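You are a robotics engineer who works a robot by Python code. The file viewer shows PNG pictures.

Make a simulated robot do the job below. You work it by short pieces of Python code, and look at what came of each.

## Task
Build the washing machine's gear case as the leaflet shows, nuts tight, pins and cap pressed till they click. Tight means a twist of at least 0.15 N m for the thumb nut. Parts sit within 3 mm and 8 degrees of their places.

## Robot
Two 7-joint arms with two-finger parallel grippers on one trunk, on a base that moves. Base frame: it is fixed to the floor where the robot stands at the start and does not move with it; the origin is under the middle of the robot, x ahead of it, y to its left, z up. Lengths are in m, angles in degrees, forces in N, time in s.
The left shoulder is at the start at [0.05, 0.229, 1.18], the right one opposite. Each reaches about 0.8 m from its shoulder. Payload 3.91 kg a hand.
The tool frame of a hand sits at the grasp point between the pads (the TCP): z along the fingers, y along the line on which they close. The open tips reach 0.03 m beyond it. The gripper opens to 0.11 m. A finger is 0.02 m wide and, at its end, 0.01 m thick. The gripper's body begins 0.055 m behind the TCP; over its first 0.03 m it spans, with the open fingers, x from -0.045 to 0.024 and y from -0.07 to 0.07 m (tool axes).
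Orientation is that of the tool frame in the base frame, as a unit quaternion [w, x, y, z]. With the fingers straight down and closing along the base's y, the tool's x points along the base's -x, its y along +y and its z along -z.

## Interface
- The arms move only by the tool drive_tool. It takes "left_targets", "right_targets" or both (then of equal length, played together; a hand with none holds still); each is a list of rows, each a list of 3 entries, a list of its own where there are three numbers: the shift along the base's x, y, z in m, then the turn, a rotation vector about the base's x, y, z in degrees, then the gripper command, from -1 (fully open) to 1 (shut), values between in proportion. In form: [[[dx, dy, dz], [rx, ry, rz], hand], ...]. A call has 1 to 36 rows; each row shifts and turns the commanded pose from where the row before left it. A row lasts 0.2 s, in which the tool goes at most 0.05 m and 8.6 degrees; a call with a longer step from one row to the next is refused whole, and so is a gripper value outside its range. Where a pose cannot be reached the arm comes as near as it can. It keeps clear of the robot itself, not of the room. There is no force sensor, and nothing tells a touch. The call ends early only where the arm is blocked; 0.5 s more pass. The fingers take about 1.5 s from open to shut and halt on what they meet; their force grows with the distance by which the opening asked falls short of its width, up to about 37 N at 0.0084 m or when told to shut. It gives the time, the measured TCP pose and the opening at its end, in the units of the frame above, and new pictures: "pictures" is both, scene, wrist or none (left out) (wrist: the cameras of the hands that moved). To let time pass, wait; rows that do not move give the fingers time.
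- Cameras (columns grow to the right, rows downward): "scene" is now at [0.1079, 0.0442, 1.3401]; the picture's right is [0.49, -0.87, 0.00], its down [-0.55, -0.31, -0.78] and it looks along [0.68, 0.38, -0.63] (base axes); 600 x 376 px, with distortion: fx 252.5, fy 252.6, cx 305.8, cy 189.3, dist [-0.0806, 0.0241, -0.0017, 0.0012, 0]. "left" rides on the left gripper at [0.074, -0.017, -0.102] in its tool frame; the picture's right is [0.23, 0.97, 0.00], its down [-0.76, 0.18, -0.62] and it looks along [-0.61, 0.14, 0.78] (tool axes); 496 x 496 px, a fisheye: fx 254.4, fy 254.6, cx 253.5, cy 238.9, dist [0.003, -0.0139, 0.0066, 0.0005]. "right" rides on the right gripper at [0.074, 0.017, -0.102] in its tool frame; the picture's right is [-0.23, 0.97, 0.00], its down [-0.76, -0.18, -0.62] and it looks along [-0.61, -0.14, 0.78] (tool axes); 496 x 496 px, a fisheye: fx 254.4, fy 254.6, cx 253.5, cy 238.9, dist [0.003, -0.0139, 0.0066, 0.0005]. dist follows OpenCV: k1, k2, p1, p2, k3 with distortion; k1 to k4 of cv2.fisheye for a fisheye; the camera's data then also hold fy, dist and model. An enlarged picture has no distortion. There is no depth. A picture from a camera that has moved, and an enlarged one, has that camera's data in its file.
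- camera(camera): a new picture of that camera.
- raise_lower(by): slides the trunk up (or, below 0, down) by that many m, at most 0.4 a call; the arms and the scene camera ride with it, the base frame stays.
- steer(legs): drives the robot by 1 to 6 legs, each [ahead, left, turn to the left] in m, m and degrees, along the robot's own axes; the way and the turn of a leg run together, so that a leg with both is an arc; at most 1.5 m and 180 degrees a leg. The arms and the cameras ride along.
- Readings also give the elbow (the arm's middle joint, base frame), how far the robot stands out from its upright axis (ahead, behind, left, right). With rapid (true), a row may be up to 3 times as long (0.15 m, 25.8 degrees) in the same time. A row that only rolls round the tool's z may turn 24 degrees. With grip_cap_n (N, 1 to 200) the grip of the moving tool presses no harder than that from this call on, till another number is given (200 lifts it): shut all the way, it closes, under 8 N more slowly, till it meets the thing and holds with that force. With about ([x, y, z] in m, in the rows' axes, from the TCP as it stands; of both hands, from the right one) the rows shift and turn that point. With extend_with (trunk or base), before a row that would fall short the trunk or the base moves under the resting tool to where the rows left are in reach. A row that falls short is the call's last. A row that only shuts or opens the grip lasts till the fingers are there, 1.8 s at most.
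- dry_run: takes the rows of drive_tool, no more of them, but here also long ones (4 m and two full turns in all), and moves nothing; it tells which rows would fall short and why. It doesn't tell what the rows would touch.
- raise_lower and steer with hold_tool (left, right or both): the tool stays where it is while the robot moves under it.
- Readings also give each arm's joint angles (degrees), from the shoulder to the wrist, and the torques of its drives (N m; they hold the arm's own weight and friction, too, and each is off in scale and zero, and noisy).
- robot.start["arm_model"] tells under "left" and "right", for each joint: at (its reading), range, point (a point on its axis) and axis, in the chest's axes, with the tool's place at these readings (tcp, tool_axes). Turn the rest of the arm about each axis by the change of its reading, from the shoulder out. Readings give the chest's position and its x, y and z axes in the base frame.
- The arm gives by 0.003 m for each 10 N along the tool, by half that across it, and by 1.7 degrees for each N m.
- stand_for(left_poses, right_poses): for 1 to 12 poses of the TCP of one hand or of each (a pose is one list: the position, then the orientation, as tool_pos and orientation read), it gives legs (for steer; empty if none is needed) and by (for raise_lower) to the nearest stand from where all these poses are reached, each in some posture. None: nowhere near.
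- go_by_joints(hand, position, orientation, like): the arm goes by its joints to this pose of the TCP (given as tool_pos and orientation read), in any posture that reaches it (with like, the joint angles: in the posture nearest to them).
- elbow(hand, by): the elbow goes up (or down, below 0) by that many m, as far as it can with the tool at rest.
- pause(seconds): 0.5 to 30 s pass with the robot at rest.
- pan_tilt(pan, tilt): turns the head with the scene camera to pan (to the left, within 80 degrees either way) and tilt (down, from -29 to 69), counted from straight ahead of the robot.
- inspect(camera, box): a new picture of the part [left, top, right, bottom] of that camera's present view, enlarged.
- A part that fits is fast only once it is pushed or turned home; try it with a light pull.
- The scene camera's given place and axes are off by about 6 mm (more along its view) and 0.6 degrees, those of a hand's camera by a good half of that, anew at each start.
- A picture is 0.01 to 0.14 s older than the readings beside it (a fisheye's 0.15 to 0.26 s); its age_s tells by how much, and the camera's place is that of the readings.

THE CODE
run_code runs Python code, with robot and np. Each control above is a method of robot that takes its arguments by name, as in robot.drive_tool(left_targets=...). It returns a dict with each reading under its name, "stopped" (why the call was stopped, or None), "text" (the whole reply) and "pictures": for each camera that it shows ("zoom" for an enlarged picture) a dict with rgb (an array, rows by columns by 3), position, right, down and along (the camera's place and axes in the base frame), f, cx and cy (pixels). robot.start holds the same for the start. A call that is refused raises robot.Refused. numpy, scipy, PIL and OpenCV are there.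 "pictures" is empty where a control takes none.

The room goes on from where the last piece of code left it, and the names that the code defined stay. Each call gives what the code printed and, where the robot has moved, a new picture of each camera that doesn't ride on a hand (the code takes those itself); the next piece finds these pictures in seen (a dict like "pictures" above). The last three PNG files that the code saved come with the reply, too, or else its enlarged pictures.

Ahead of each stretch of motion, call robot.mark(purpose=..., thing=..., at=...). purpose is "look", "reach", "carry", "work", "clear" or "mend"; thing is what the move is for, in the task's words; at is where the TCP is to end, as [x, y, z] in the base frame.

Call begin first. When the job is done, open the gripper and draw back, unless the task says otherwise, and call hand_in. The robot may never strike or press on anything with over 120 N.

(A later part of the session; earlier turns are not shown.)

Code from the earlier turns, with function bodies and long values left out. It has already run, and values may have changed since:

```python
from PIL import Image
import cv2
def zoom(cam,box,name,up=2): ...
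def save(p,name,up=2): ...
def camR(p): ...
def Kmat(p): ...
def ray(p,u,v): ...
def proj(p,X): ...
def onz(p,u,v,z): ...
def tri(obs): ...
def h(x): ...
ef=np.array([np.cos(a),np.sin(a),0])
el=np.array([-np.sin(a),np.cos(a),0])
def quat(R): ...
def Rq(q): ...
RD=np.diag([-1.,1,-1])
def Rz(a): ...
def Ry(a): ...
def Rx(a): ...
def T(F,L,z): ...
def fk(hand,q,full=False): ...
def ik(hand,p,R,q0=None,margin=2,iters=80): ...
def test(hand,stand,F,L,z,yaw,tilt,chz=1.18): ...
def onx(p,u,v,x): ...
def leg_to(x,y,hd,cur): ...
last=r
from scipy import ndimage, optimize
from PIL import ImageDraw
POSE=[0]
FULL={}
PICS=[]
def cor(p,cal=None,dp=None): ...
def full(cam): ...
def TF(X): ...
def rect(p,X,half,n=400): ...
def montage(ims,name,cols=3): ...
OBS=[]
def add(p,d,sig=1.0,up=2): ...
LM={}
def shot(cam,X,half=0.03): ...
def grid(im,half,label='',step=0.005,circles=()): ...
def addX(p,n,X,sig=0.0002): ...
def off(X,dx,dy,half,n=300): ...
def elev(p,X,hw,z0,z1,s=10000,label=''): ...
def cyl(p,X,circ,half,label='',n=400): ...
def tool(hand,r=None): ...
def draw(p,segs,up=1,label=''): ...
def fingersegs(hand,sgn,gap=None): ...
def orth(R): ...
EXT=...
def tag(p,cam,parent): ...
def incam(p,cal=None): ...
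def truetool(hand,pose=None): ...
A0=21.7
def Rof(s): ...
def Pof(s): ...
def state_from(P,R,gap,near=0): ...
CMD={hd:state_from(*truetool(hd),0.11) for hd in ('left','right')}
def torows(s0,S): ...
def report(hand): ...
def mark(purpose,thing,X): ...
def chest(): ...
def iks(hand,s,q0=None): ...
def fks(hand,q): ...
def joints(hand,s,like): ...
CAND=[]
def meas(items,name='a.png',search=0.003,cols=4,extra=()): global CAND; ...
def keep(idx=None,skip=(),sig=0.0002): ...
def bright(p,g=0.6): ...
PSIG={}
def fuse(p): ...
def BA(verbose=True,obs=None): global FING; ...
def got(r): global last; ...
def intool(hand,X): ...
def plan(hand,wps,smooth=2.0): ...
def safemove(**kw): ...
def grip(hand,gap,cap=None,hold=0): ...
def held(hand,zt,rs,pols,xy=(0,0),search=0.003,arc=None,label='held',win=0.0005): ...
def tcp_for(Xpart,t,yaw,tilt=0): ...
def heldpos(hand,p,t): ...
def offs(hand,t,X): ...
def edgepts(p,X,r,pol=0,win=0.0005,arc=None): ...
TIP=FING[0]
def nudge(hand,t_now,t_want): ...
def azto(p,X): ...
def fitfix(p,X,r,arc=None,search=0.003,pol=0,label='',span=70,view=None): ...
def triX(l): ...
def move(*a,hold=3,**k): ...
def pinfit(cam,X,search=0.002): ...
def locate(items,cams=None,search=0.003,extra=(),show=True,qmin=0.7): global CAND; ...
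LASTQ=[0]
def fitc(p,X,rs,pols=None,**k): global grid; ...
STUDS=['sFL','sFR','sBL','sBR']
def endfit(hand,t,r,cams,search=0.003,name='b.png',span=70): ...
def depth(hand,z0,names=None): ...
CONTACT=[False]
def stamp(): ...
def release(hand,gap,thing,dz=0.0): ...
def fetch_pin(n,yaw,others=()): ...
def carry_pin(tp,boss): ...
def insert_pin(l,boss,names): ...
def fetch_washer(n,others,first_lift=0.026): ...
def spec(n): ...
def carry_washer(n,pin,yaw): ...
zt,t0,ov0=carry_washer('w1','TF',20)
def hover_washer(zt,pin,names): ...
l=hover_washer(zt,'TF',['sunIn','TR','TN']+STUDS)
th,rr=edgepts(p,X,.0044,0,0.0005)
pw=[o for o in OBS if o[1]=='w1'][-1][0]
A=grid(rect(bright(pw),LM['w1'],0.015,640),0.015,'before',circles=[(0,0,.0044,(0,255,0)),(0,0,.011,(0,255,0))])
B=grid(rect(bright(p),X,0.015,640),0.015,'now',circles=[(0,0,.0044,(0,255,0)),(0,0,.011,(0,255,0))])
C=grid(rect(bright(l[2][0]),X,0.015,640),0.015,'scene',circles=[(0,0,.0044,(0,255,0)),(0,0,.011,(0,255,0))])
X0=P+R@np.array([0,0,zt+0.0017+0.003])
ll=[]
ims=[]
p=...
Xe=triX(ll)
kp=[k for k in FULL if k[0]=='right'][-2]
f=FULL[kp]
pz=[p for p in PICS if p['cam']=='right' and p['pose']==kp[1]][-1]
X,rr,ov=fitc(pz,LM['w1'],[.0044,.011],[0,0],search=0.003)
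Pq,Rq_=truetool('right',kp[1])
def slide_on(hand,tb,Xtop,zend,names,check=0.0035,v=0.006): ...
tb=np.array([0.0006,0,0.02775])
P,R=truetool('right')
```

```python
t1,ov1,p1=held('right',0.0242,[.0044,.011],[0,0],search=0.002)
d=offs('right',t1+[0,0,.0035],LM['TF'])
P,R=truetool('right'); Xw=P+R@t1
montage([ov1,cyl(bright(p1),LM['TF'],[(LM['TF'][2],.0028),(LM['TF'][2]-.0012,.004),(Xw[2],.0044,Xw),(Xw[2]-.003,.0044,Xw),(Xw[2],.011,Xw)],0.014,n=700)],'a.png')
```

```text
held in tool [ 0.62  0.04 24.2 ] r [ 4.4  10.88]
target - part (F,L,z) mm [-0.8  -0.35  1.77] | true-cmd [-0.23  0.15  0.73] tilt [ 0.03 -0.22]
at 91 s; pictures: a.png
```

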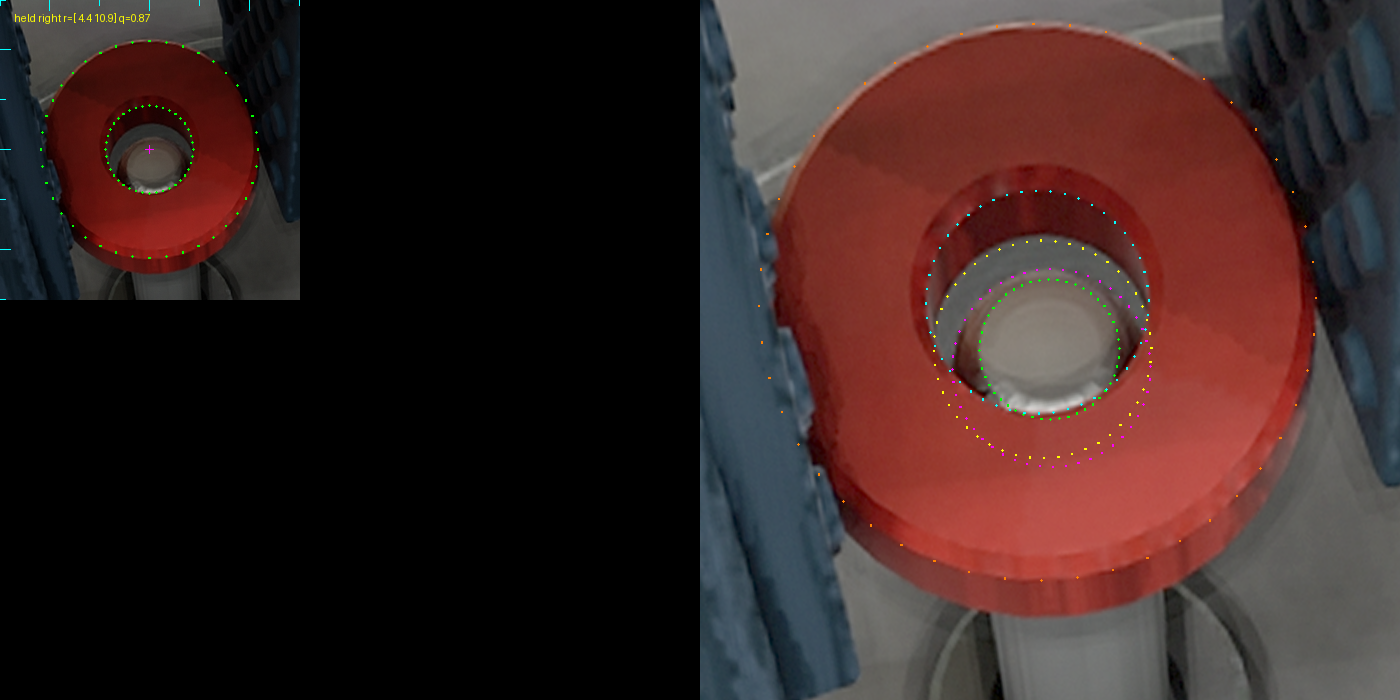

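```python
zend=CMD['right'][2]-((truetool('right')[0]+truetool('right')[1]@tb)[2]-(LM['bF'][2]+0.0015))
move(right=[dict(dF=d[0],dL=d[1],rows=1),dict(dz=-0.004,v=0.002),dict(z=zend,v=0.006)],smooth=1)
locate({'right':['sunIn']+STUDS},show=False)
t1,ov1,p1=held('right',0.0242,[.0044,.011],[0,0],search=0.002)
d=offs('right',t1+[0,0,.0035],LM['bF']+[0,0,.0005])
P,R=truetool('right'); montage([bright(shot(c_,P+R@tb,0.022))['rgb'] for c_ in ('right','left','scene')],'b.png')
```

```text
right cmd [ 0.7021  0.197   0.9286 20.      0.      0.      0.    ] | meas-cmd mm [-0.9 -0.9 -1. ] deg [-0.2  0.2 -0.1] gap 0.0211 q [82, 14, -92, 103, 82, -88, 69]
right [('sunIn', [0.4, 0.2]), ('sFL', [0.2, 0.2]), ('sFR', [0.5, -0.1]), ('sBR', [0.7, 0.3])]
BA rms 0.46 [('right', 14, 'bR', 1.5), ('scene', 0, 'bR', 1.4), ('scene', 0, 'cFL', 1.3), ('right', 15, 'bR', 1.3)]
held in tool [ 0.49 -0.   24.2 ] r [ 4.81 11.01]
target - part (F,L,z) mm [0.43 0.45 0.16] | true-cmd [-0.63 -0.57 -0.46] tilt [ 0.09 -0.05]
at 93 s; pictures: scene, b.png
```

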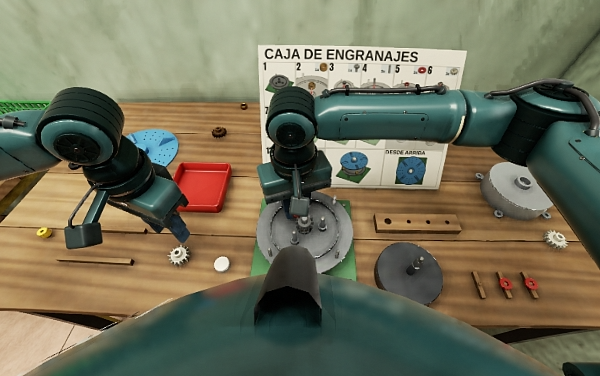

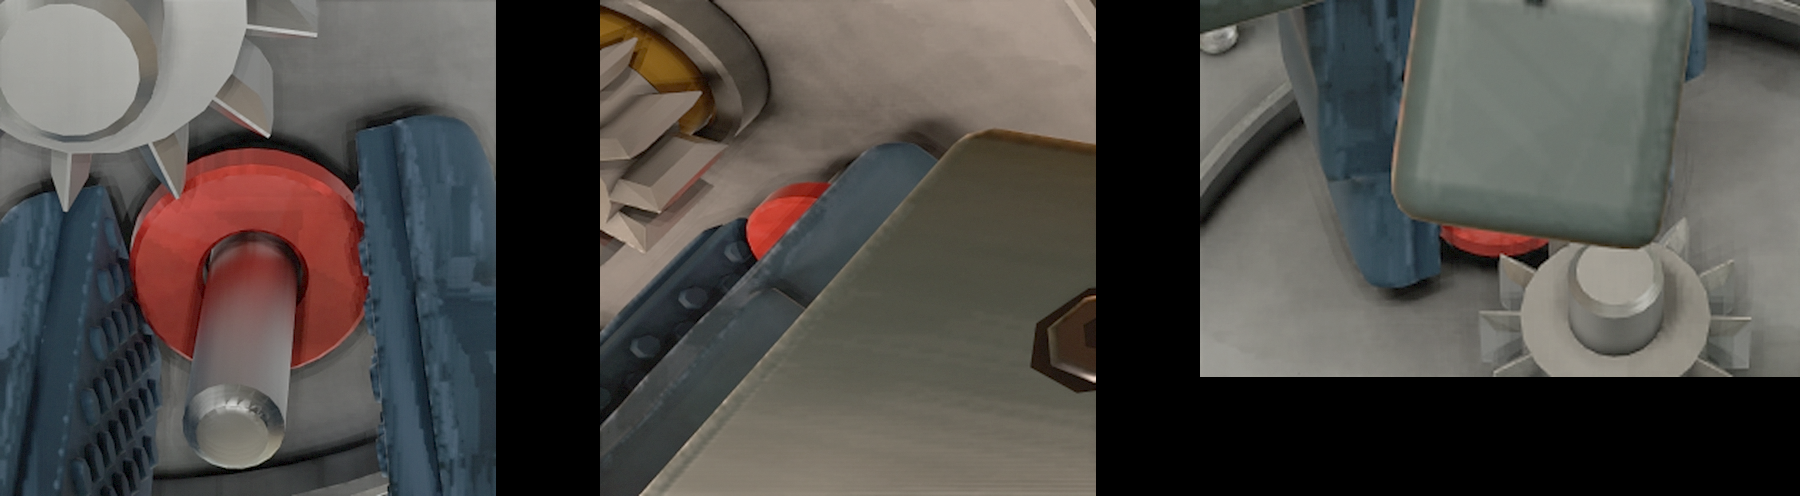

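```python
p=shot('right',LM['TF'],0.012); X,ov=fitfix(p,LM['TF']-[0,0,.0012],0.004,arc='all',search=0.001); print((TF(X)-TF(LM['TF']))*1000); addX(p,'TF',X+[0,0,.0012],.00015)
release('right',0.028,'washer')
fetch_washer('w2',('w3',),first_lift=0.036)
keep(sig=0.00012); PSIG[('right',POSE[0])]=0.001; BA(False)
print(intool('right',LM['w2'])*1000,'true-cmd',(TF(truetool('right')[0])-CMD['right'][:3])*1000)
got(robot.pause(seconds=1.0)); stamp(); report('right')
meas({'right':('w2','w3')},name='b.png'); keep(sig=0.00012); PSIG[('right',POSE[0])]=0.001; BA(False)
print(intool('right',LM['w2'])*1000,'true-cmd',(TF(truetool('right')[0])-CMD['right'][:3])*1000)
```

```text
[-1.18 -1.02 -1.2 ]
right gap 0.0282 
21 rows: every row is in reach
right cmd [ 0.5749 -0.1973  0.877   0.      0.      0.      0.032 ] | meas-cmd mm [-2.4  0.8 -0.6] deg [-0.1  0.2  0.1] gap 0.0322 q [71, 100, -99, 135, 72, -68, 39]
0 w2 right [ 0.23 -0.19]
1 w3 right [ 0.5  -0.07]
BA rms 0.47 [('right', 14, 'bR', 1.5), ('scene', 0, 'bR', 1.4), ('right', 51, 'TF', 1.4), ('scene', 0, 'cFL', 1.3)]
[-0.956  -0.3294 24.6914] true-cmd [-0.9612  0.2498 -0.0178]
right cmd [ 0.5749 -0.1973  0.877   0.      0.      0.      0.032 ] | meas-cmd mm [-2.3  0.8 -0.5] deg [-0.1  0.3  0.2] gap 0.0322 q [71, 100, -99, 135, 72, -68, 39]
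0 w2 right [ 0.06 -0.22]
1 w3 right [ 0.23 -0.1 ]
BA rms 0.47 [('right', 14, 'bR', 1.5), ('scene', 0, 'bR', 1.4), ('right', 51, 'TF', 1.3), ('right', 48, 'w3', 1.3)]
[-0.797  -0.4496 24.8183] true-cmd [-0.7897  0.3152  0.0667]
at 99 s; pictures: scene, a.png, b.png
```

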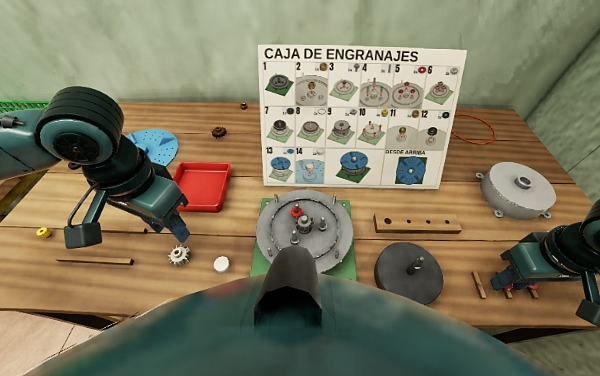

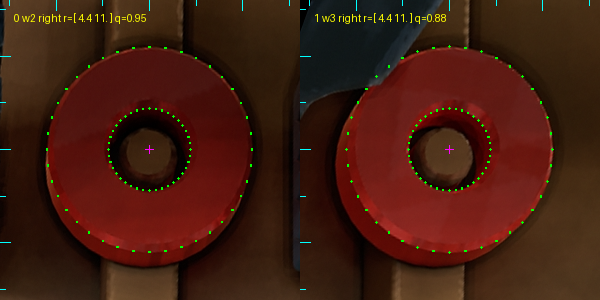

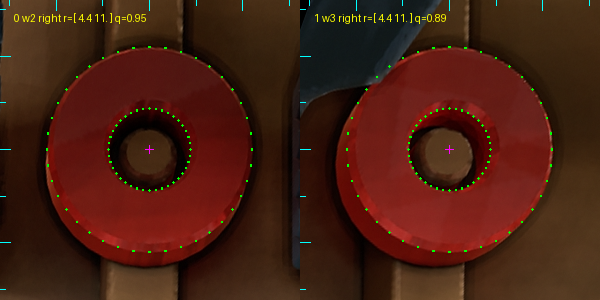

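```python
OBS[:]=[o for o in OBS if not (o[1]=='TF' and o[0]['pose']==51) and not (o[0]['pose']==48 and o[0]['cam']=='right' and o[1] in('w2','w3'))]
o=[o for o in OBS if o[1]=='TF'][0]; LM['TF']=onz(cor(o[0]),o[2],o[3],LM['TR'][2])
def carry_washer(n,pin,yaw):
    tw=intool('right',LM[n]); print('washer in tool',tw*1000)
    assert np.abs(tw[:2]).max()<0.003
    if abs(tw[1])>0.0007: move(right=[nudge('right',tw,[tw[0],0,tw[2]])],smooth=0,hold=0,quiet=True)
    grip('right',0,cap=20,hold=0)
    c=TF(LM[pin]); mark('carry','washer',T(c[0],c[1],0.928))
    safemove(right=[dict(dz=0.012,v=0.008),dict(dF=0.02,dL=0.03,z=0.975),dict(F=0.65,L=0.05,z=0.978,yaw=yaw*0.7),dict(F=c[0],L=c[1],z=0.978,yaw=yaw),dict(z=c[2]+tw[2]+0.0035+0.005,v=0.006)])
    return tw
tw=carry_washer('w2','TR',89)
def hover_washer(tw,pin,names):
    locate({'right':names,'left':['sFR','sFL','sBR'],'scene':['sunIn']+STUDS},show=False)
    P,R=truetool('right'); X0=P+R@np.array([tw[0],0,tw[2]]); l=[]; ims=[]
    for cam in ('right','left','scene'):
        p=shot(cam,X0,0.02); X,rr,ov=fitc(p,X0,[.0044,.011],[0,0],search=0.002,view=0.018); l.append((p,X)); ims.append(cv2.resize(ov,(450,450))); print(cam,((TF(X)-TF(X0))*1000).round(2),rr*1000,LASTQ)
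    ims.append(cyl(bright(l[0][0]),LM[pin],[(LM[pin][2],.0028),(LM[pin][2]-.0012,.004),(LM[pin][2]-.01,.004)],0.018,n=450))
    montage(ims,'a.png',4); return l
l=hover_washer(tw,'TR',['sunIn','TF','TN']+STUDS)
```

```text
washer in tool [-0.797  -0.4496 24.8183]
right gap 0.0208 
23 rows: every row is in reach
right cmd [ 0.6709  0.1478  0.9629 89.      0.      0.      0.    ] | meas-cmd mm [ 0.3  0.2 -0.7] deg [-0.3  0.1  0.1] gap 0.0208 q [85, 24, -89, 116, 86, -91, 4]
right [('sunIn', [0.6, 0.3]), ('sFL', [0.5, 0.4]), ('sFR', [0.6, 0.1]), ('sBR', [0.8, 0.1])]
left [('sFR', [-0.5, -0.6])]
scene [('sunIn', [-0.0, 0.0]), ('sFL', [-0.0, 0.0]), ('sFR', [-0.0, 0.0]), ('sBL', [-0.0, 0.0])]
BA rms 0.44 [('right', 14, 'bR', 1.5), ('scene', 0, 'bR', 1.4), ('scene', 0, 'cFL', 1.3), ('right', 15, 'bR', 1.3)]
right [0.07 0.55 0.  ] [ 4.8857 10.5048] [0.87]
left [-0.22 -0.48  0.  ] [ 4.1929 11.2262] [0.79]
scene [ 1.85 -2.13  0.  ] [ 4.2976 11.5232] [0.36]
at 105 s; pictures: scene, a.png
```

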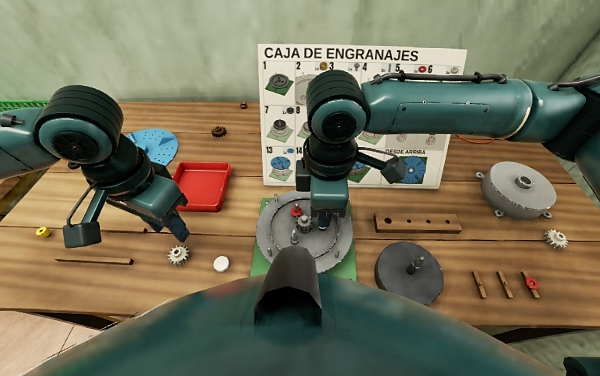

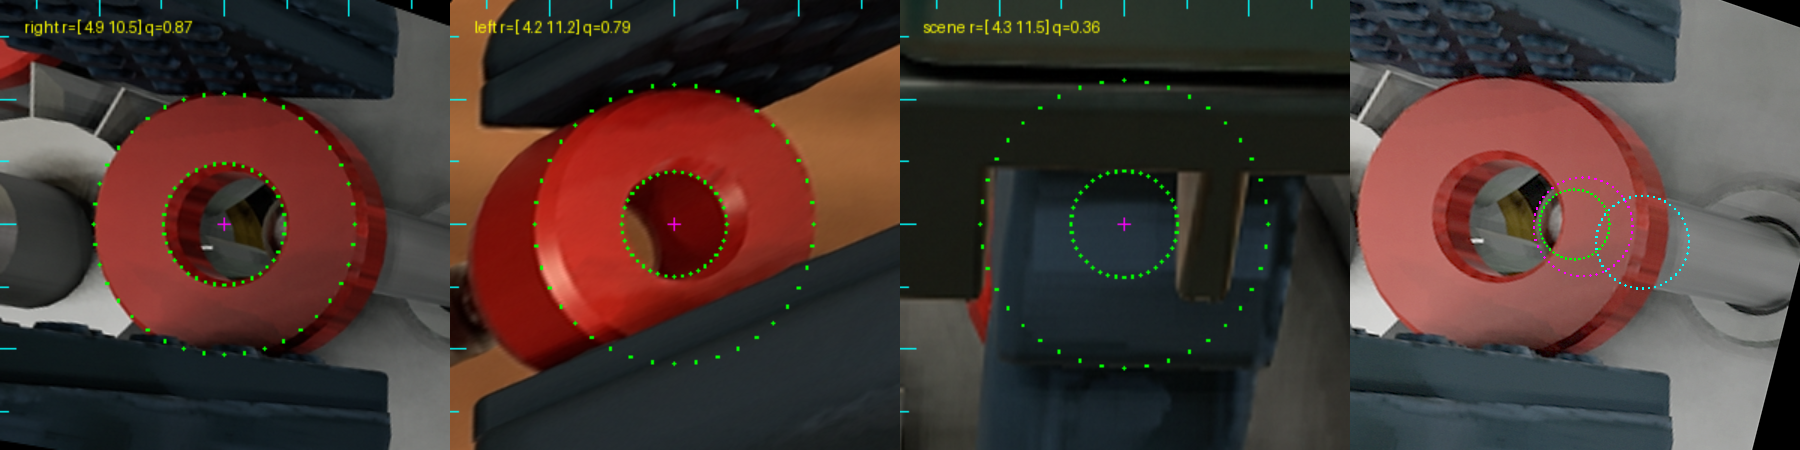

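```python
def put_washer(tb,b_,names):
    Xt=LM['T'+b_]; Xb=LM['b'+b_]
    zend,dp=slide_on('right',tb,Xt,Xb[2]+0.002,names,check=0.0045)
    d=offs('right',tb,Xt)
    if dp<0.0032: return False
    e=TF(Xb)-TF(Xt)
    move(right=[dict(dF=e[0]+0.5*d[0],dL=e[1]+0.5*d[1],z=zend,v=0.006)],smooth=1)
    locate({'right':names},show=False); offs('right',tb,Xb+[0,0,.0005])
    P,R=truetool('right'); montage([bright(shot(c_,P+R@tb,0.022))['rgb'] for c_ in ('right','left','scene')],'b.png'); return True
print(put_washer(np.array([tw[0]-0.0001,0.0001,tw[2]+0.0032]),'R',['sunIn']+STUDS))
```

```text
target - part (F,L,z) mm [ 0.76 -0.79 -4.8 ] | true-cmd [-0.63 -0.1  -0.5 ] tilt [0.02 0.06]
right cmd [ 0.6717  0.147   0.9537 89.      0.      0.      0.    ] | meas-cmd mm [ 0.2 -0.1  1. ] deg [-0.3  0.1  0.1] gap 0.0208 q [84, 24, -90, 116, 84, -90, 4]
right [('sunIn', [0.1, -0.5]), ('sFR', [0.0, -0.4]), ('sBR', [-0.0, -0.6])]
BA rms 0.44 [('right', 14, 'bR', 1.5), ('scene', 0, 'bR', 1.4), ('scene', 0, 'cFL', 1.3), ('right', 15, 'bR', 1.3)]
true-cmd [-0.24 -0.15  0.93] depth mm 3.07
target - part (F,L,z) mm [-0.41  0.02  3.06] | true-cmd [-0.24 -0.15  0.93] tilt [0.08 0.04]
False
at 107 s; pictures: scene, 708_zoom.png, 709_zoom.png, 710_zoom.png
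```

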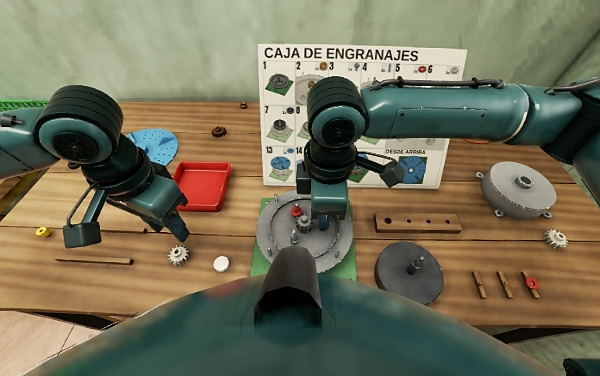

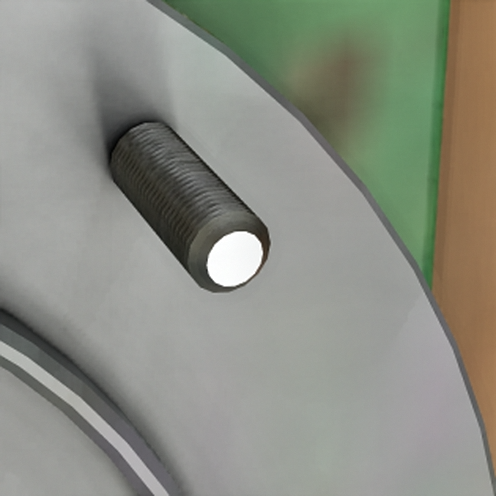

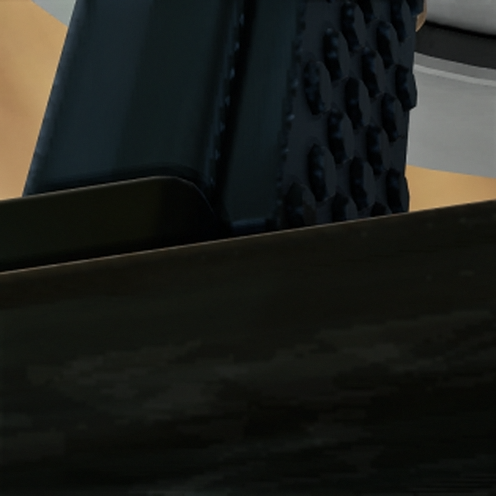

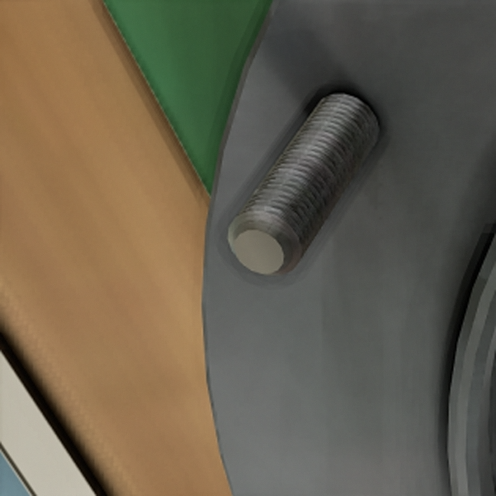

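```python
tb=np.array([tw[0]-0.0001,0.0001,tw[2]+0.0032])
t1,ov1,p1=held('right',tw[2]-0.0003,[.0044,.011],[0,0],search=0.002,xy=(tw[0],0))
assert abs(t1[0]-tb[0])<0.0007
Xt=LM['TR'];Xb=LM['bR']; d=offs('right',tb,Xb+[0,0,0.002])
move(right=[dict(dF=d[0],dL=d[1],dz=d[2]+0.001,v=0.006)],smooth=1)
locate({'right':['sunIn']+STUDS},show=False); offs('right',tb,Xb+[0,0,.0005])
P,R=truetool('right'); montage([cv2.resize(ov1,(496,496))]+[bright(shot(c_,P+R@tb,0.022))['rgb'] for c_ in ('right','left')],'b.png')
```

```text
held in tool [-0.56  0.06 24.52] r [ 4.35 10.91]
target - part (F,L,z) mm [  0.01  -1.05 -24.56] | true-cmd [-0.24 -0.15  0.93] tilt [0.08 0.04]
right cmd [ 0.6717  0.1459  0.9301 89.      0.      0.      0.    ] | meas-cmd mm [-0.9 -0.6  1.6] deg [-0.2  0.1 -0.2] gap 0.0208 q [82, 24, -92, 116, 81, -89, 4]
right [('sunIn', [0.7, -0.2]), ('sFR', [1.0, 0.0]), ('sBR', [0.5, 0.2])]
BA rms 0.44 [('right', 14, 'bR', 1.5), ('scene', 0, 'bR', 1.4), ('scene', 0, 'cFL', 1.3), ('right', 15, 'bR', 1.3)]
target - part (F,L,z) mm [ 0.67  0.39 -2.62] | true-cmd [-0.94 -0.54  1.05] tilt [ 0.07 -0.03]
at 108 s; pictures: scene, b.png
```

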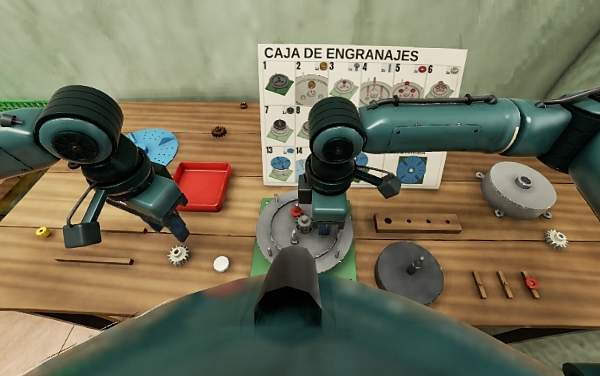

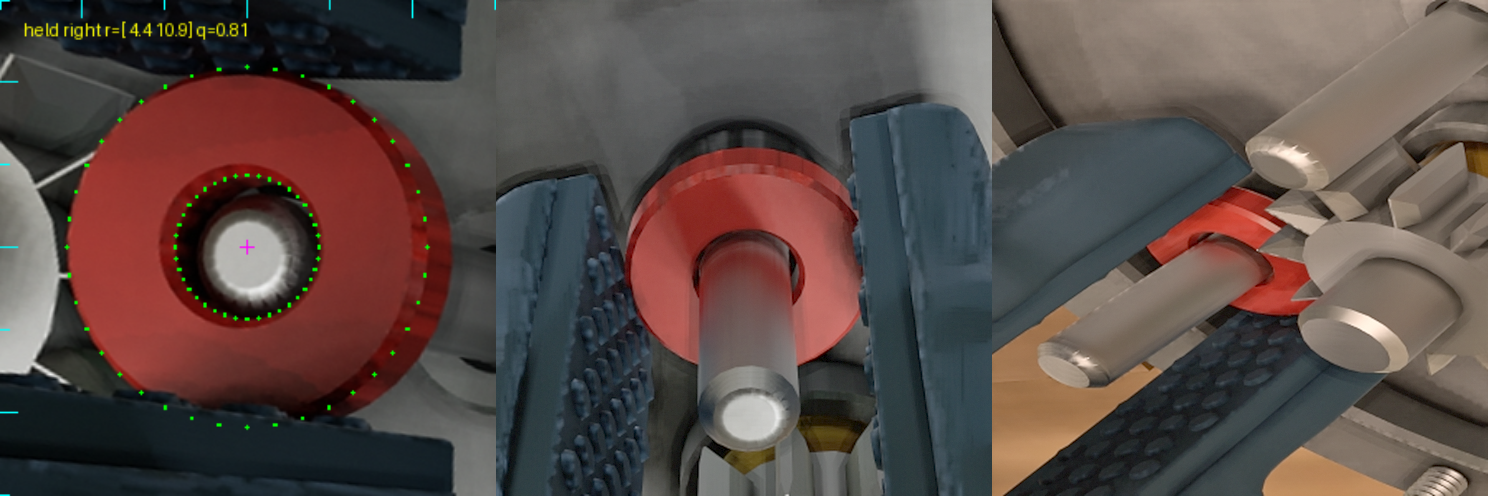

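```python
release('right',0.028,'washer',dz=-0.002)
fetch_washer('w3',(),first_lift=0.036)
keep(sig=0.00012); PSIG[('right',POSE[0])]=0.001; BA(False)
tw=carry_washer('w3','TN',-20)
l=hover_washer(tw,'TN',['sunIn','TF','TR']+STUDS)
```

```text
right gap 0.0281 
23 rows: every row is in reach
right cmd [ 0.5741 -0.2474  0.8769  0.      0.      0.      0.032 ] | meas-cmd mm [-1.2 -0.  -1.1] deg [-0.   0.2 -0. ] gap 0.0324 q [73, 104, -101, 128, 75, -66, 27]
0 w3 right [ 0.39 -0.61]
BA rms 0.44 [('right', 14, 'bR', 1.5), ('scene', 0, 'bR', 1.4), ('scene', 0, 'cFL', 1.3), ('right', 15, 'bR', 1.3)]
washer in tool [-0.6916 -0.5022 24.2641]
right gap 0.0212 
22 rows: every row is in reach
right cmd [  0.6433   0.1979   0.9625 -20.       0.       0.       0.    ] | meas-cmd mm [ 0.2 -0.7 -1.3] deg [ 0.  -0.2  0.1] gap 0.0212 q [82, 14, -88, 114, 83, -93, 120]
right [('sFL', [0.8, 0.4]), ('sFR', [0.9, -0.2])]
left [('sFR', [-0.4, -0.6]), ('sFL', [-0.5, -0.6])]
scene [('sFL', [-0.0, 0.0]), ('sFR', [-0.0, 0.0])]
BA rms 0.44 [('right', 14, 'bR', 1.5), ('scene', 0, 'bR', 1.4), ('scene', 0, 'cFL', 1.3), ('right', 40, 'bN', 1.3)]
right [-0.09  0.01  0.  ] [ 4.3754 10.8718] [0.78]
left [-0.15 -0.67  0.  ] [ 4.1812 10.9098] [0.54]
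scene [ 0.07 -0.02  0.  ] [ 4.3827 10.8812] [0.67]
at 120 s; pictures: scene, a.png
```

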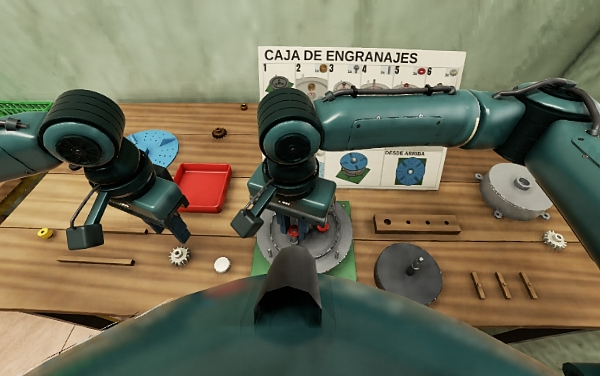

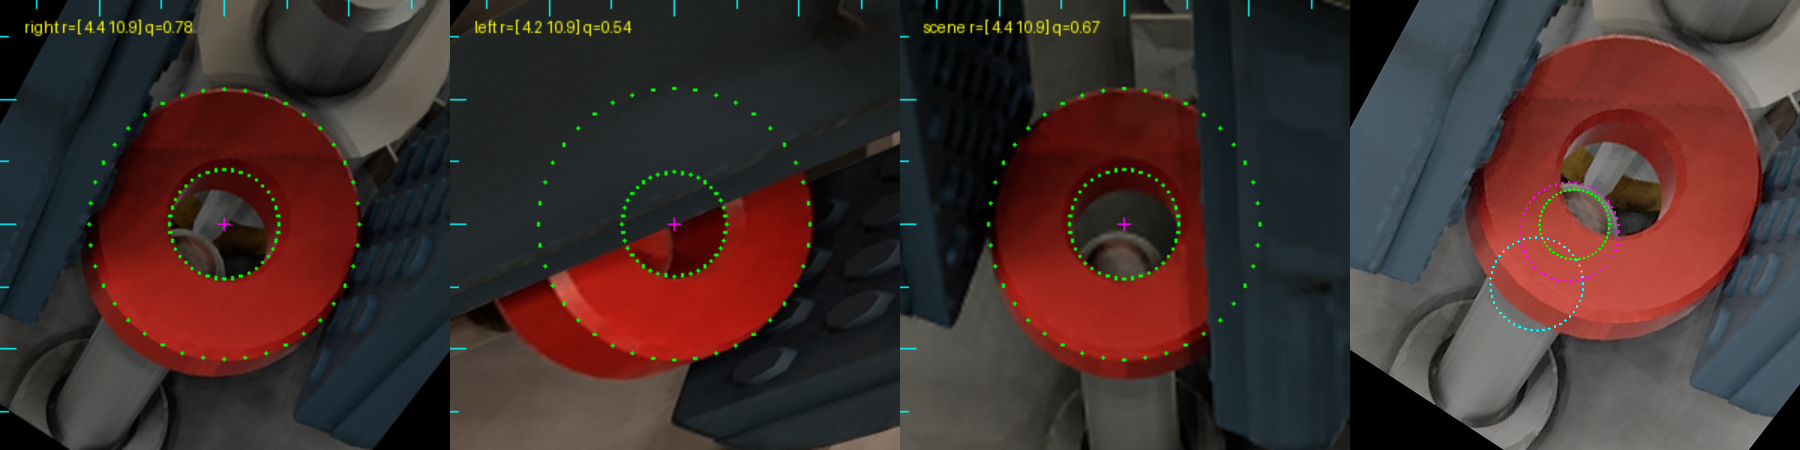

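```python
ESLOW={'right':np.array([-0.00025,-0.0001,0.0008]),'left':np.array([-0.0002,-0.0002,0.0008])}
def slide_on(hand,tb,Xtop,names,check=0.004):
    d=offs(hand,tb,Xtop); e=TF(truetool(hand)[0])-CMD[hand][:3]
    dd=d+0.6*(e-ESLOW[hand])*[1,1,0]; zt0=truetool(hand)[0][2]+d[2]; zm=zt0-ESLOW[hand][2]
    CONTACT[0]=True
    move(**{hand:[dict(dF=dd[0],dL=dd[1],z=zm+0.0015,v=0.003),dict(z=zm-check,v=0.002)]},smooth=1)
    dp=depth(hand,zt0,names); CONTACT[0]=False
    return dp
Xe=triX(l); te=intool('right',Xe); print(te*1000); tb=te+[0,0,0.0035]
dp=slide_on('right',tb,LM['TN'],STUDS)
t1,ov1,p1=held('right',te[2],[.0044,.011],[0,0],search=0.002,xy=(te[0],0))
if dp>0.003 and abs(t1[0]-te[0])<0.0007:
    d=offs('right',tb,LM['bN']+[0,0,0.0012])
    move(right=[dict(dF=d[0],dL=d[1],dz=d[2],v=0.006)],smooth=1)
    locate({'right':STUDS},show=False); offs('right',tb,LM['bN']+[0,0,.0005])
P,R=truetool('right'); montage([cv2.resize(ov1,(496,496))]+[bright(shot(c_,P+R@tb,0.022))['rgb'] for c_ in ('right','left')],'b.png')
```

```text
tri [0.6428 0.197  0.9375] resid mm [0.12 0.12 0.14]
[-0.3799 -0.0711 23.8125]
target - part (F,L,z) mm [ 0.52  0.82 -4.26] | true-cmd [-0.77 -0.67 -1.17] tilt [-0.17  0.05]
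right cmd [  0.6435   0.1983   0.9522 -20.       0.       0.       0.    ] | meas-cmd mm [-0.3 -0.6 -1.2] deg [ 0.  -0.2  0.1] gap 0.0212 q [81, 14, -89, 114, 82, -93, 120]
right [('sFL', [0.1, -0.2]), ('sFR', [0.1, 0.2])]
BA rms 0.43 [('right', 14, 'bR', 1.5), ('scene', 0, 'bR', 1.4), ('scene', 0, 'cFL', 1.3), ('right', 40, 'bN', 1.3)]
true-cmd [-0.45 -1.06 -0.9 ] depth mm 5.70
held in tool [-0.33  0.16 23.81] r [ 4.47 10.88]
target - part (F,L,z) mm [ -0.1    0.73 -22.75] | true-cmd [-0.45 -1.06 -0.9 ] tilt [-0.27  0.11]
right cmd [  0.6434   0.1991   0.9295 -20.       0.       0.       0.    ] | meas-cmd mm [-0.5 -0.7 -0.2] deg [ 0.  -0.1  0.1] gap 0.0212 q [79, 14, -91, 113, 79, -91, 120]
right [('sFL', [0.9, 0.5]), ('sFR', [0.9, 0.2])]
BA rms 0.43 [('right', 14, 'bR', 1.5), ('scene', 0, 'bR', 1.4), ('scene', 0, 'cFL', 1.3), ('right', 40, 'bN', 1.3)]
target - part (F,L,z) mm [ 0.37 -0.32 -1.11] | true-cmd [-0.84 -0.67 -0.5 ] tilt [-0.11  0.04]
at 123 s; pictures: scene, b.png
```

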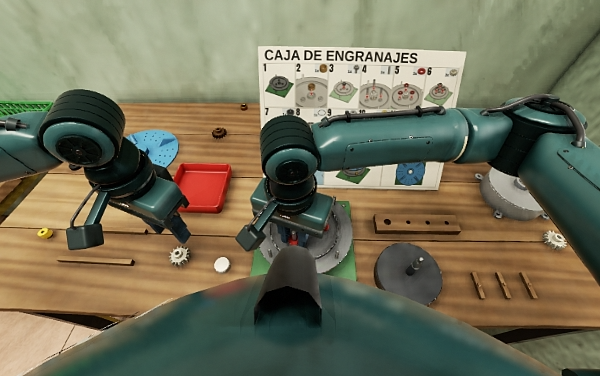

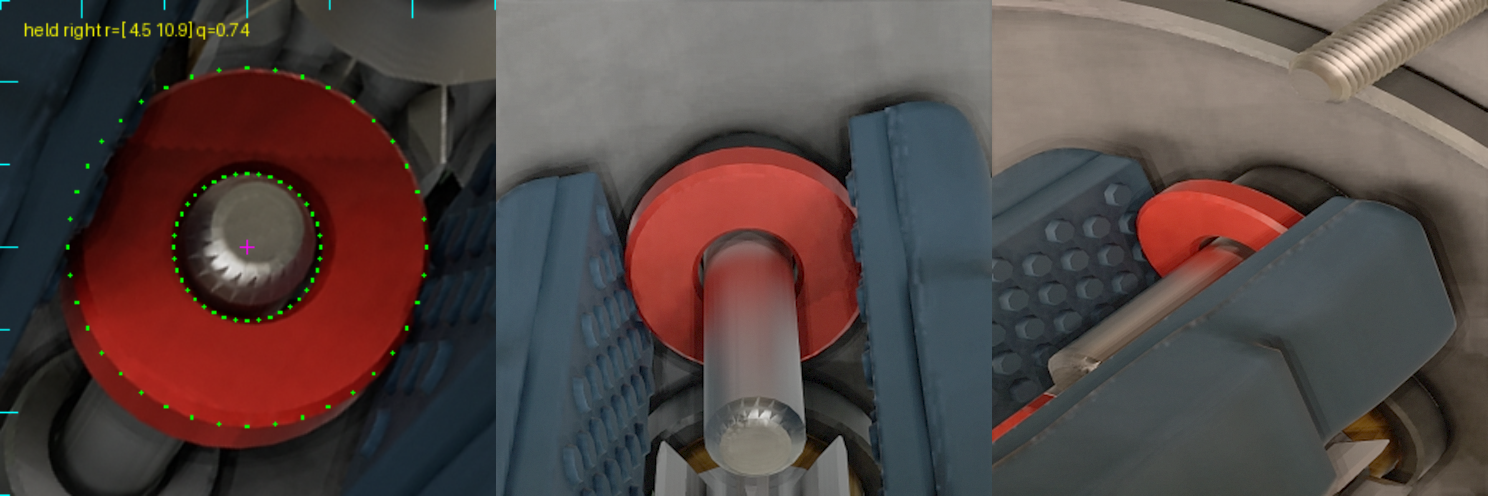

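```python
def visible(hand,s,pts):
    P=Pof(s);R=Rof(s); t,Rc=EXT[hand]; q=dict(FULL[(hand,1)]); q['position']=P+R@t; q['right'],q['down'],q['along']=Rc@R.T
    uv=proj(q,pts); u,v=uv.T
    lim=np.interp(u,[80,95,415,440],[420,308,264,340]) if hand=='right' else np.interp(u,[55,90,410,425],[330,245,292,400])
    ok=(u>8)&(u<488)&(v>8)&(v<lim-5)&(np.hypot(u-253,v-239)<280)
    o=TF(q['position'])
    for i,X in enumerate(pts):
        x=TF(X); tt=np.linspace(0,1,80)[:,None]; S=x+(o-x)*tt
        ins=(S[:,1]>-0.145)&(S[:,1]<0.28)&(S[:,2]<1.108)&(S[:,0]<np.interp(S[:,2],[.84,1.108],[.99,.968]))&(S[:,0]>0.81+(S[:,2]-.845)*0.585)
        if ins.any(): ok[i]=False
    return ok,o
strip=np.array([T(F,L,0.855) for F in (1.02,1.08,1.14) for L in np.linspace(-0.17,0.3,8)])
res=[]
for F,L,z in [(0.86,-0.05,1.2),(0.9,-0.05,1.2),(0.94,-0.05,1.19),(0.94,-0.15,1.19),(0.98,-0.05,1.2),(0.98,-0.25,1.05),(1.0,-0.25,1.0)]:
    for lean in (20,35,50):
        for yaw in (60,90,120,150):
            R=Rz(A0)@Ry(-lean)@Rz(yaw)@RD; s=state_from(T(F,L,z),R,0.03,90); q,e=iks('right',s,[85,20,-80,70,85,-80,60-yaw]); ok,o=visible('right',s,strip)
            if e<0.001: res.append((ok.mean(),F,L,z,lean,yaw,s[3:6].round(0),q.round(0),o.round(2)))
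for r_ in sorted(res,key=lambda r:-r[0])[:14]: print(r_)
```

```text
(np.float64(1.0), 0.94, -0.05, 1.19, 20, 150, array([148., -17., -10.]), array([ 105.,   32.,  -79.,   65.,   82.,  -96., -118.]), array([ 0.96, -0.1 ,  1.3 ]))
(np.float64(1.0), 0.94, -0.05, 1.19, 35, 150, array([145., -30., -19.]), array([ 103.,   40.,  -79.,   82.,   74.,  -84., -109.]), array([ 0.93, -0.1 ,  1.31]))
(np.float64(1.0), 0.94, -0.15, 1.19, 20, 150, array([148., -17., -10.]), array([ 105.,   41.,  -78.,   61.,   82.,  -96., -130.]), array([ 0.96, -0.2 ,  1.3 ]))
(np.float64(1.0), 0.94, -0.15, 1.19, 35, 150, array([145., -30., -19.]), array([ 102.,   50.,  -77.,   78.,   76.,  -82., -122.]), array([ 0.93, -0.2 ,  1.31]))
(np.float64(1.0), 0.98, -0.05, 1.2, 20, 120, array([118., -10., -17.]), array([106.,  23., -80.,  46.,  81., -94., -97.]), array([ 0.97, -0.12,  1.3 ]))
(np.float64(1.0), 0.98, -0.05, 1.2, 20, 150, array([148., -17., -10.]), array([ 106.,   23.,  -80.,   46.,   81.,  -94., -127.]), array([ 1.  , -0.1 ,  1.31]))
(np.float64(1.0), 0.98, -0.05, 1.2, 35, 150, array([145., -30., -19.]), array([ 104.,   33.,  -79.,   68.,   74.,  -82., -116.]), array([ 0.97, -0.1 ,  1.32]))
(np.float64(0.9583333333333334), 0.98, -0.05, 1.2, 35, 120, array([115., -17., -31.]), array([104.,  33., -79.,  68.,  74., -82., -86.]), array([ 0.94, -0.12,  1.3 ]))
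(np.float64(0.9166666666666666), 0.98, -0.25, 1.05, 20, 150, array([148., -17., -10.]), array([  91.,   42.,  -79.,   44.,   82.,  -79., -148.]), array([ 1.  , -0.3 ,  1.16]))
(np.float64(0.875), 0.98, -0.05, 1.2, 50, 150, array([138., -42., -31.]), array([ 102.,   41.,  -81.,   83.,   62.,  -71., -105.]), array([ 0.94, -0.1 ,  1.31]))
(np.float64(0.8333333333333334), 1.0, -0.25, 1.0, 20, 150, array([148., -17., -10.]), array([  87.,   36.,  -80.,   32.,   83.,  -73., -154.]), array([ 1.02, -0.3 ,  1.11]))
(np.float64(0.7916666666666666), 0.98, -0.25, 1.05, 35, 150, array([145., -30., -19.]), array([  87.,   54.,  -78.,   64.,   78.,  -63., -138.]), array([ 0.97, -0.3 ,  1.17]))
(np.float64(0.75), 0.94, -0.15, 1.19, 20, 120, array([118., -10., -17.]), array([ 105.,   41.,  -78.,   61.,   82.,  -96., -100.]), array([ 0.93, -0.22,  1.29]))
(np.float64(0.7083333333333334), 0.9, -0.05, 1.2, 20, 120, array([118., -10., -17.]), array([106.,  38., -78.,  77.,  84., -99., -81.]), array([ 0.89, -0.12,  1.3 ]))
at 123 s; pictures: none, as the robot has not moved
```

```python
release('right',0.028,'washer')
g_=TF(LM['gearL']); zg=g_[2]+0.0005-0.0075+TIP; print(g_)
mark('look','third planet gear',T(0.94,-0.15,1.19))
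safemove(right=[dict(dz=0.04,v=0.02),dict(F=0.72,L=0.09,z=1.06,yaw=30),dict(F=0.94,L=-0.15,z=1.19,yaw=148,tilt=-17,roll=-10)],
         left=[dict(rows=6),dict(F=g_[0],L=g_[1],z=zg+0.03,yaw=-30,gap=0.03,v=0.02),dict(z=zg,v=0.008)])
save(full('right'),'a.png')
```

```text
right gap 0.0283 
[0.6308 0.4284 0.8611]
29 rows: every row is in reach
left cmd [  0.6308   0.4284   0.8829 -30.       0.       0.       0.03  ] | meas-cmd mm [-0.9  2.   0.1] deg [ 0.2 -0.1 -0.2] gap 0.0300 q [62, 68, -83, 132, 69, -83, 35]
right cmd [  0.94   -0.15    1.19  148.    -17.    -10.      0.028] | meas-cmd mm [-0.4  0.1 -1.3] deg [-0.1  0.1 -0.2] gap 0.0283 q [108, 41, -85, 61, 87, -93, -129]
at 130 s; pictures: scene, a.png
```

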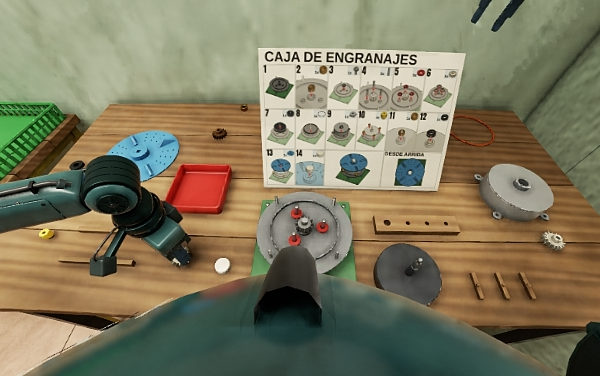

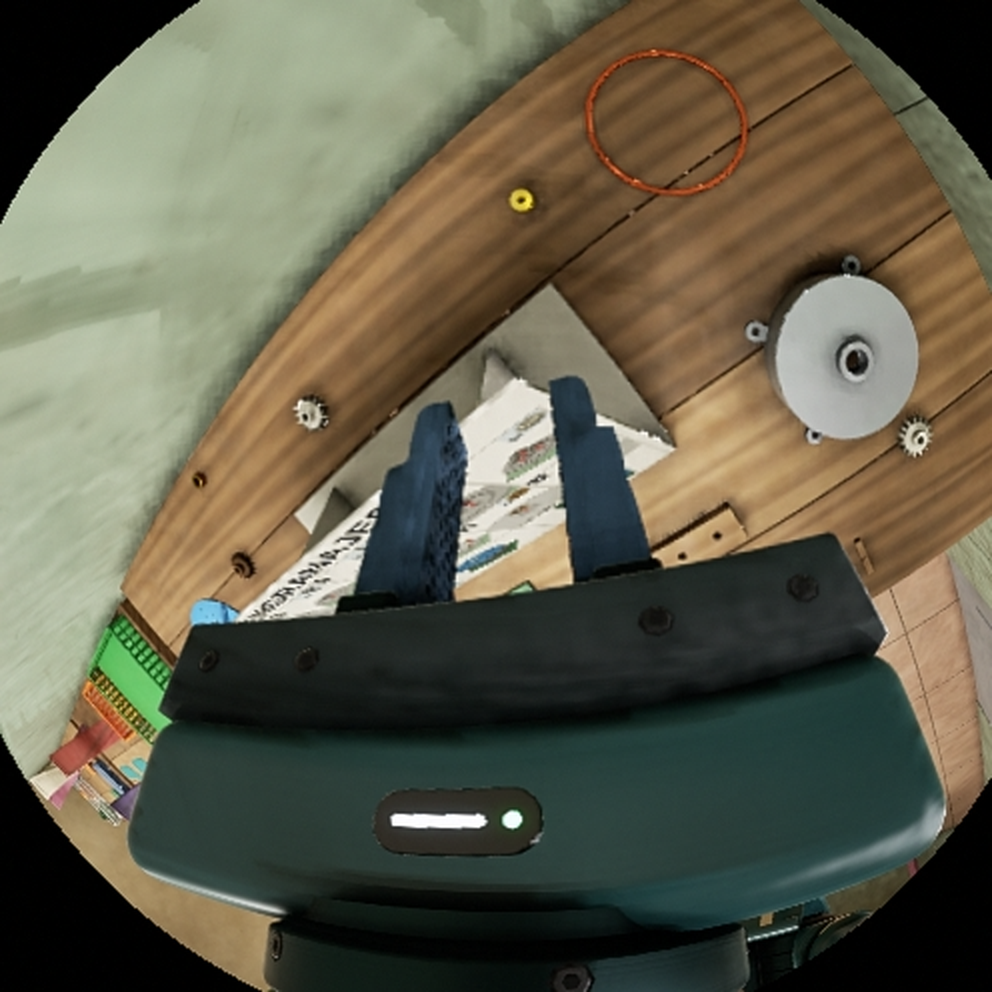

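```python
f=full('right'); q=cor(f)
LM['gearB']=onz(q,h(307),h(414),0.8611); LM['nutD']=onz(q,h(522),h(200),LM['nutB'][2]); LM['oring']=onz(q,h(667),h(122),0.843); LM['cover']=onz(q,h(856),h(361),0.9)
for n in ('gearB','nutD','oring','cover','nutB'): print(n,TF(LM[n]))
for n,(u,v,z) in dict(footR=(552,284,.843),footL=(295,514,.843),footFR=(674,448,.843),wallA=(440,155,.84),wallB=(200,420,.84),edgeR=(880,110,.84)).items(): print(n,TF(onz(q,h(u),h(v),z)))
meas({'right':['gearB','nutD','gearR','bushB'],'left':['gearL','cap','nutA']},search=0.005,name='a.png')
pB=shot('right',T(0.95,0.07,0.88),0.22); pC=shot('right',LM['cover']-[0,0,.03],0.12); pO=shot('right',LM['oring'],0.1)
montage([pB['rgb'],pC['rgb'],pO['rgb']],'b.png')
print(last['stands out'])
```

```text
gearB [1.0713 0.1389 0.8611]
nutD [ 1.0674 -0.1769  0.8593]
oring [ 1.0439 -0.3233  0.843 ]
cover [ 0.7927 -0.3191  0.9   ]
nutB [0.7361 0.5684 0.8593]
footR [ 0.9948 -0.1446  0.843 ]
footL [1.005  0.2751 0.843 ]
footFR [ 0.8046 -0.1376  0.843 ]
wallA [ 1.1608 -0.1503  0.84  ]
wallB [1.1919 0.3051 0.84  ]
edgeR [ 0.944  -0.5138  0.84  ]
0 gearB right [-1.74  4.68]
1 nutD right [0.12 0.38]
2 gearR right [-1.93 -0.4 ]
3 bushB right [ 1.21 -2.18]
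4 gearL left [0.39 0.36]
5 cap left [0.4 0.6]
6 nutA left [0.47 0.97]
[0.651, 0.295, 0.569, 0.479]
at 130 s; pictures: a.png, b.png
```

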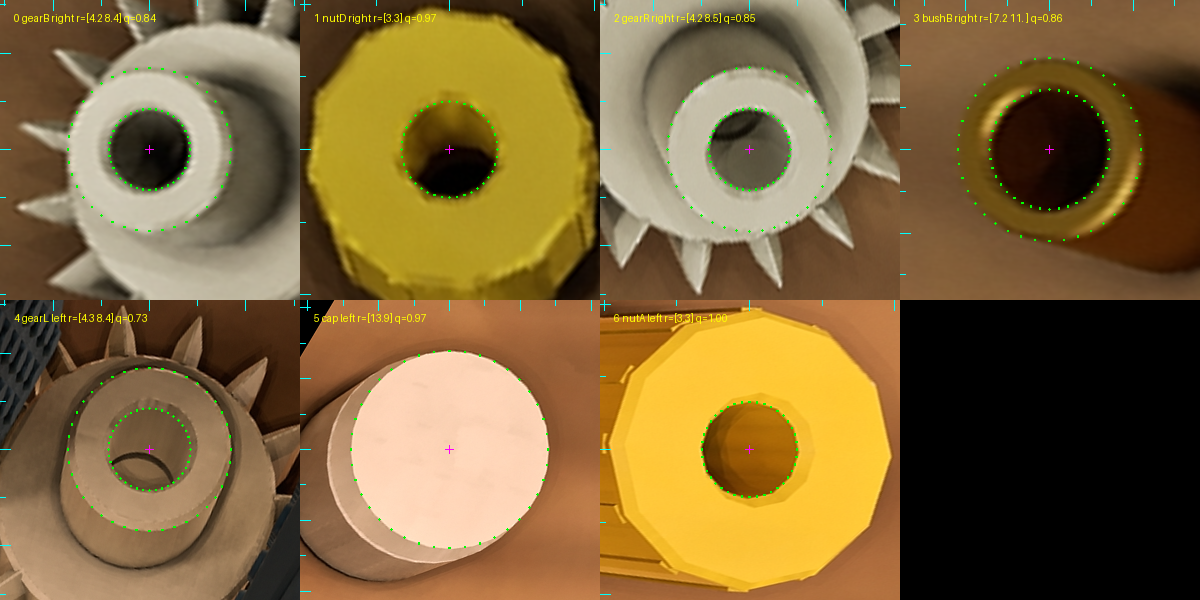

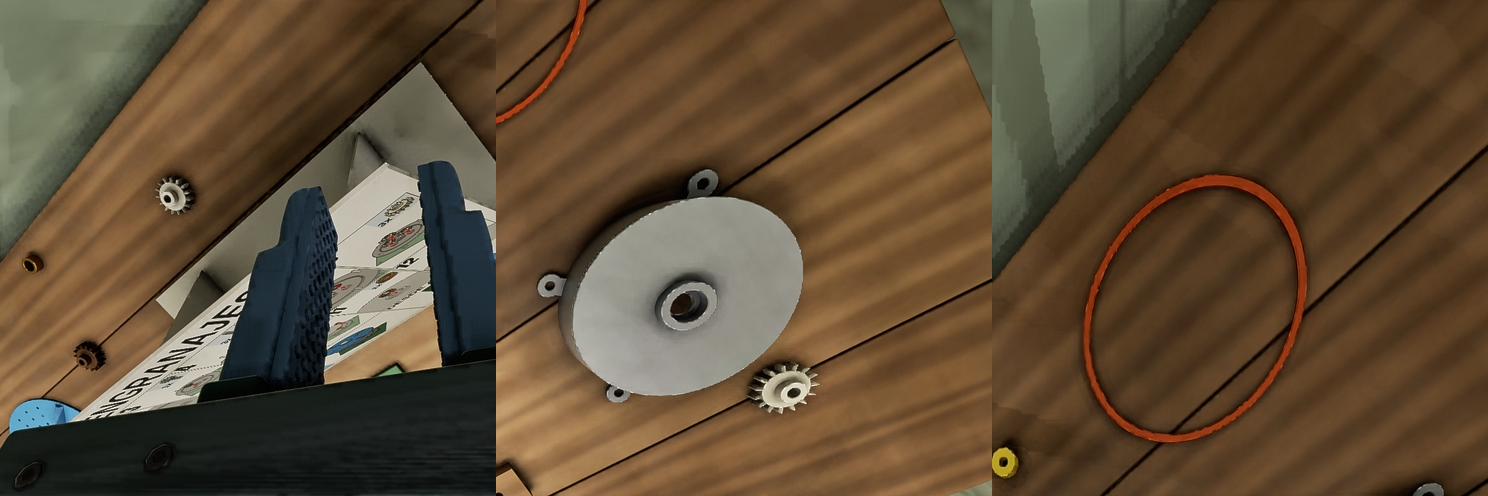

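```python
LM['gearB']=CAND[0][2]; LM['nutD']=CAND[1][2]
keep(idx=(2,3,4,5,6),sig=0.0002); PSIG[('left',POSE[0])]=0.001; BA(False)
PLOOK=full('right'); PCOV=pC; PORI=pO; PLEAF=pB
for n in ('gearB','nutD'):
    p,_,X=[c for c in CAND if c[1]==n][0]; u,v=proj(dict(cor(p,dp=np.zeros(6))),X)[0]; LM[n]=onz(cor(p),u,v,LM[n][2]); print(n,TF(LM[n]))
tg=intool('left',LM['gearL']); print('gearL in tool',tg*1000)
def phase(p,X,N,r0,r1,rtip,label='',arcs=None):
    """azimuth (deg from F toward L) of a tooth, from the ridge lines on the teeth's tops"""
    X=np.array(X,float); th=np.arange(0,360,0.5); rr=np.linspace(r0,r1,6)
    P=X+(rr[:,None,None]*(np.cos(np.radians(th))[None,:,None]*ef+np.sin(np.radians(th))[None,:,None]*el))
    uv=proj(cor(p),P.reshape(-1,3)).astype(np.float32).reshape(6,-1,2); g=cv2.remap(p['rgb'].astype(np.float32),uv[...,0],uv[...,1],1).mean((0,2))
    rid=ndimage.gaussian_filter1d(g,1.5,mode='wrap')-ndimage.gaussian_filter1d(g,5,mode='wrap')
    if arcs: rid=rid*np.any([((th-a)%360)<((b-a)%360) for a,b in arcs],axis=0)
    cand=np.arange(0,360/N,0.25); sc=[np.interp((c+np.arange(N)*360/N)%360,th,rid,period=360).clip(-8,8).sum() for c in cand]; ph=cand[int(np.argmax(sc))]
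    half=rtip+0.005; I=Image.fromarray(rect(bright(p,0.8),X,half,500)); D=ImageDraw.Draw(I); s=249.5/half
    for k in range(N):
        a=np.radians(ph+k*360/N)
        for r in (r0,r1,rtip): x=249.5-r*s*np.sin(a); y=249.5-r*s*np.cos(a); D.ellipse([x-1.5,y-1.5,x+1.5,y+1.5],fill=(0,255,0))
    D.text((4,4),'%s %.1f'%(label,ph),fill=(255,255,0)); return ph,np.array(I)
locate({'scene':['sunIn']+STUDS},show=False)
XS=LM['sunIn']-[0,0,0.010]; print(TF(XS))
phS,o1=phase(shot('scene',XS,0.024),XS,12,.0123,.0145,.0175,'sun')
XG=LM['gearL']-[0,0,0.0085]
phG,o2=phase(shot('left',XG,0.028),XG,15,.016,.0185,.021,'planet')
pg=[o for o in OBS if o[1]=='gearL' and o[0]['cam']=='left' and o[0]['f']>1000][0][0]
montage([o1,o2,cyl(bright(shot('left',XG,0.028)),XG,[(XG[2],.0085),(XG[2],.0155),(XG[2]-.0105,.021)],.028,n=500)],'a.png'); print(phS,phG)
```

```text
BA rms 0.43 [('right', 14, 'bR', 1.5), ('scene', 0, 'bR', 1.4), ('scene', 0, 'cFL', 1.3), ('right', 15, 'bR', 1.3)]
gearB [1.0693 0.1441 0.8611]
nutD [ 1.0677 -0.1759  0.8593]
gearL in tool [-0.8091  0.3311 22.2389]
scene [('sunIn', [-0.1, -0.0]), ('sFL', [-0.0, -0.0]), ('sFR', [-0.1, -0.0]), ('sBL', [-0.1, -0.0]), ('sBR', [-0.1, -0.1])]
BA rms 0.43 [('right', 14, 'bR', 1.5), ('scene', 0, 'bR', 1.4), ('scene', 0, 'cFL', 1.3), ('right', 15, 'bR', 1.3)]
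[0.6719 0.1805 0.9172]
29.0 3.75
at 130 s; pictures: a.png
```

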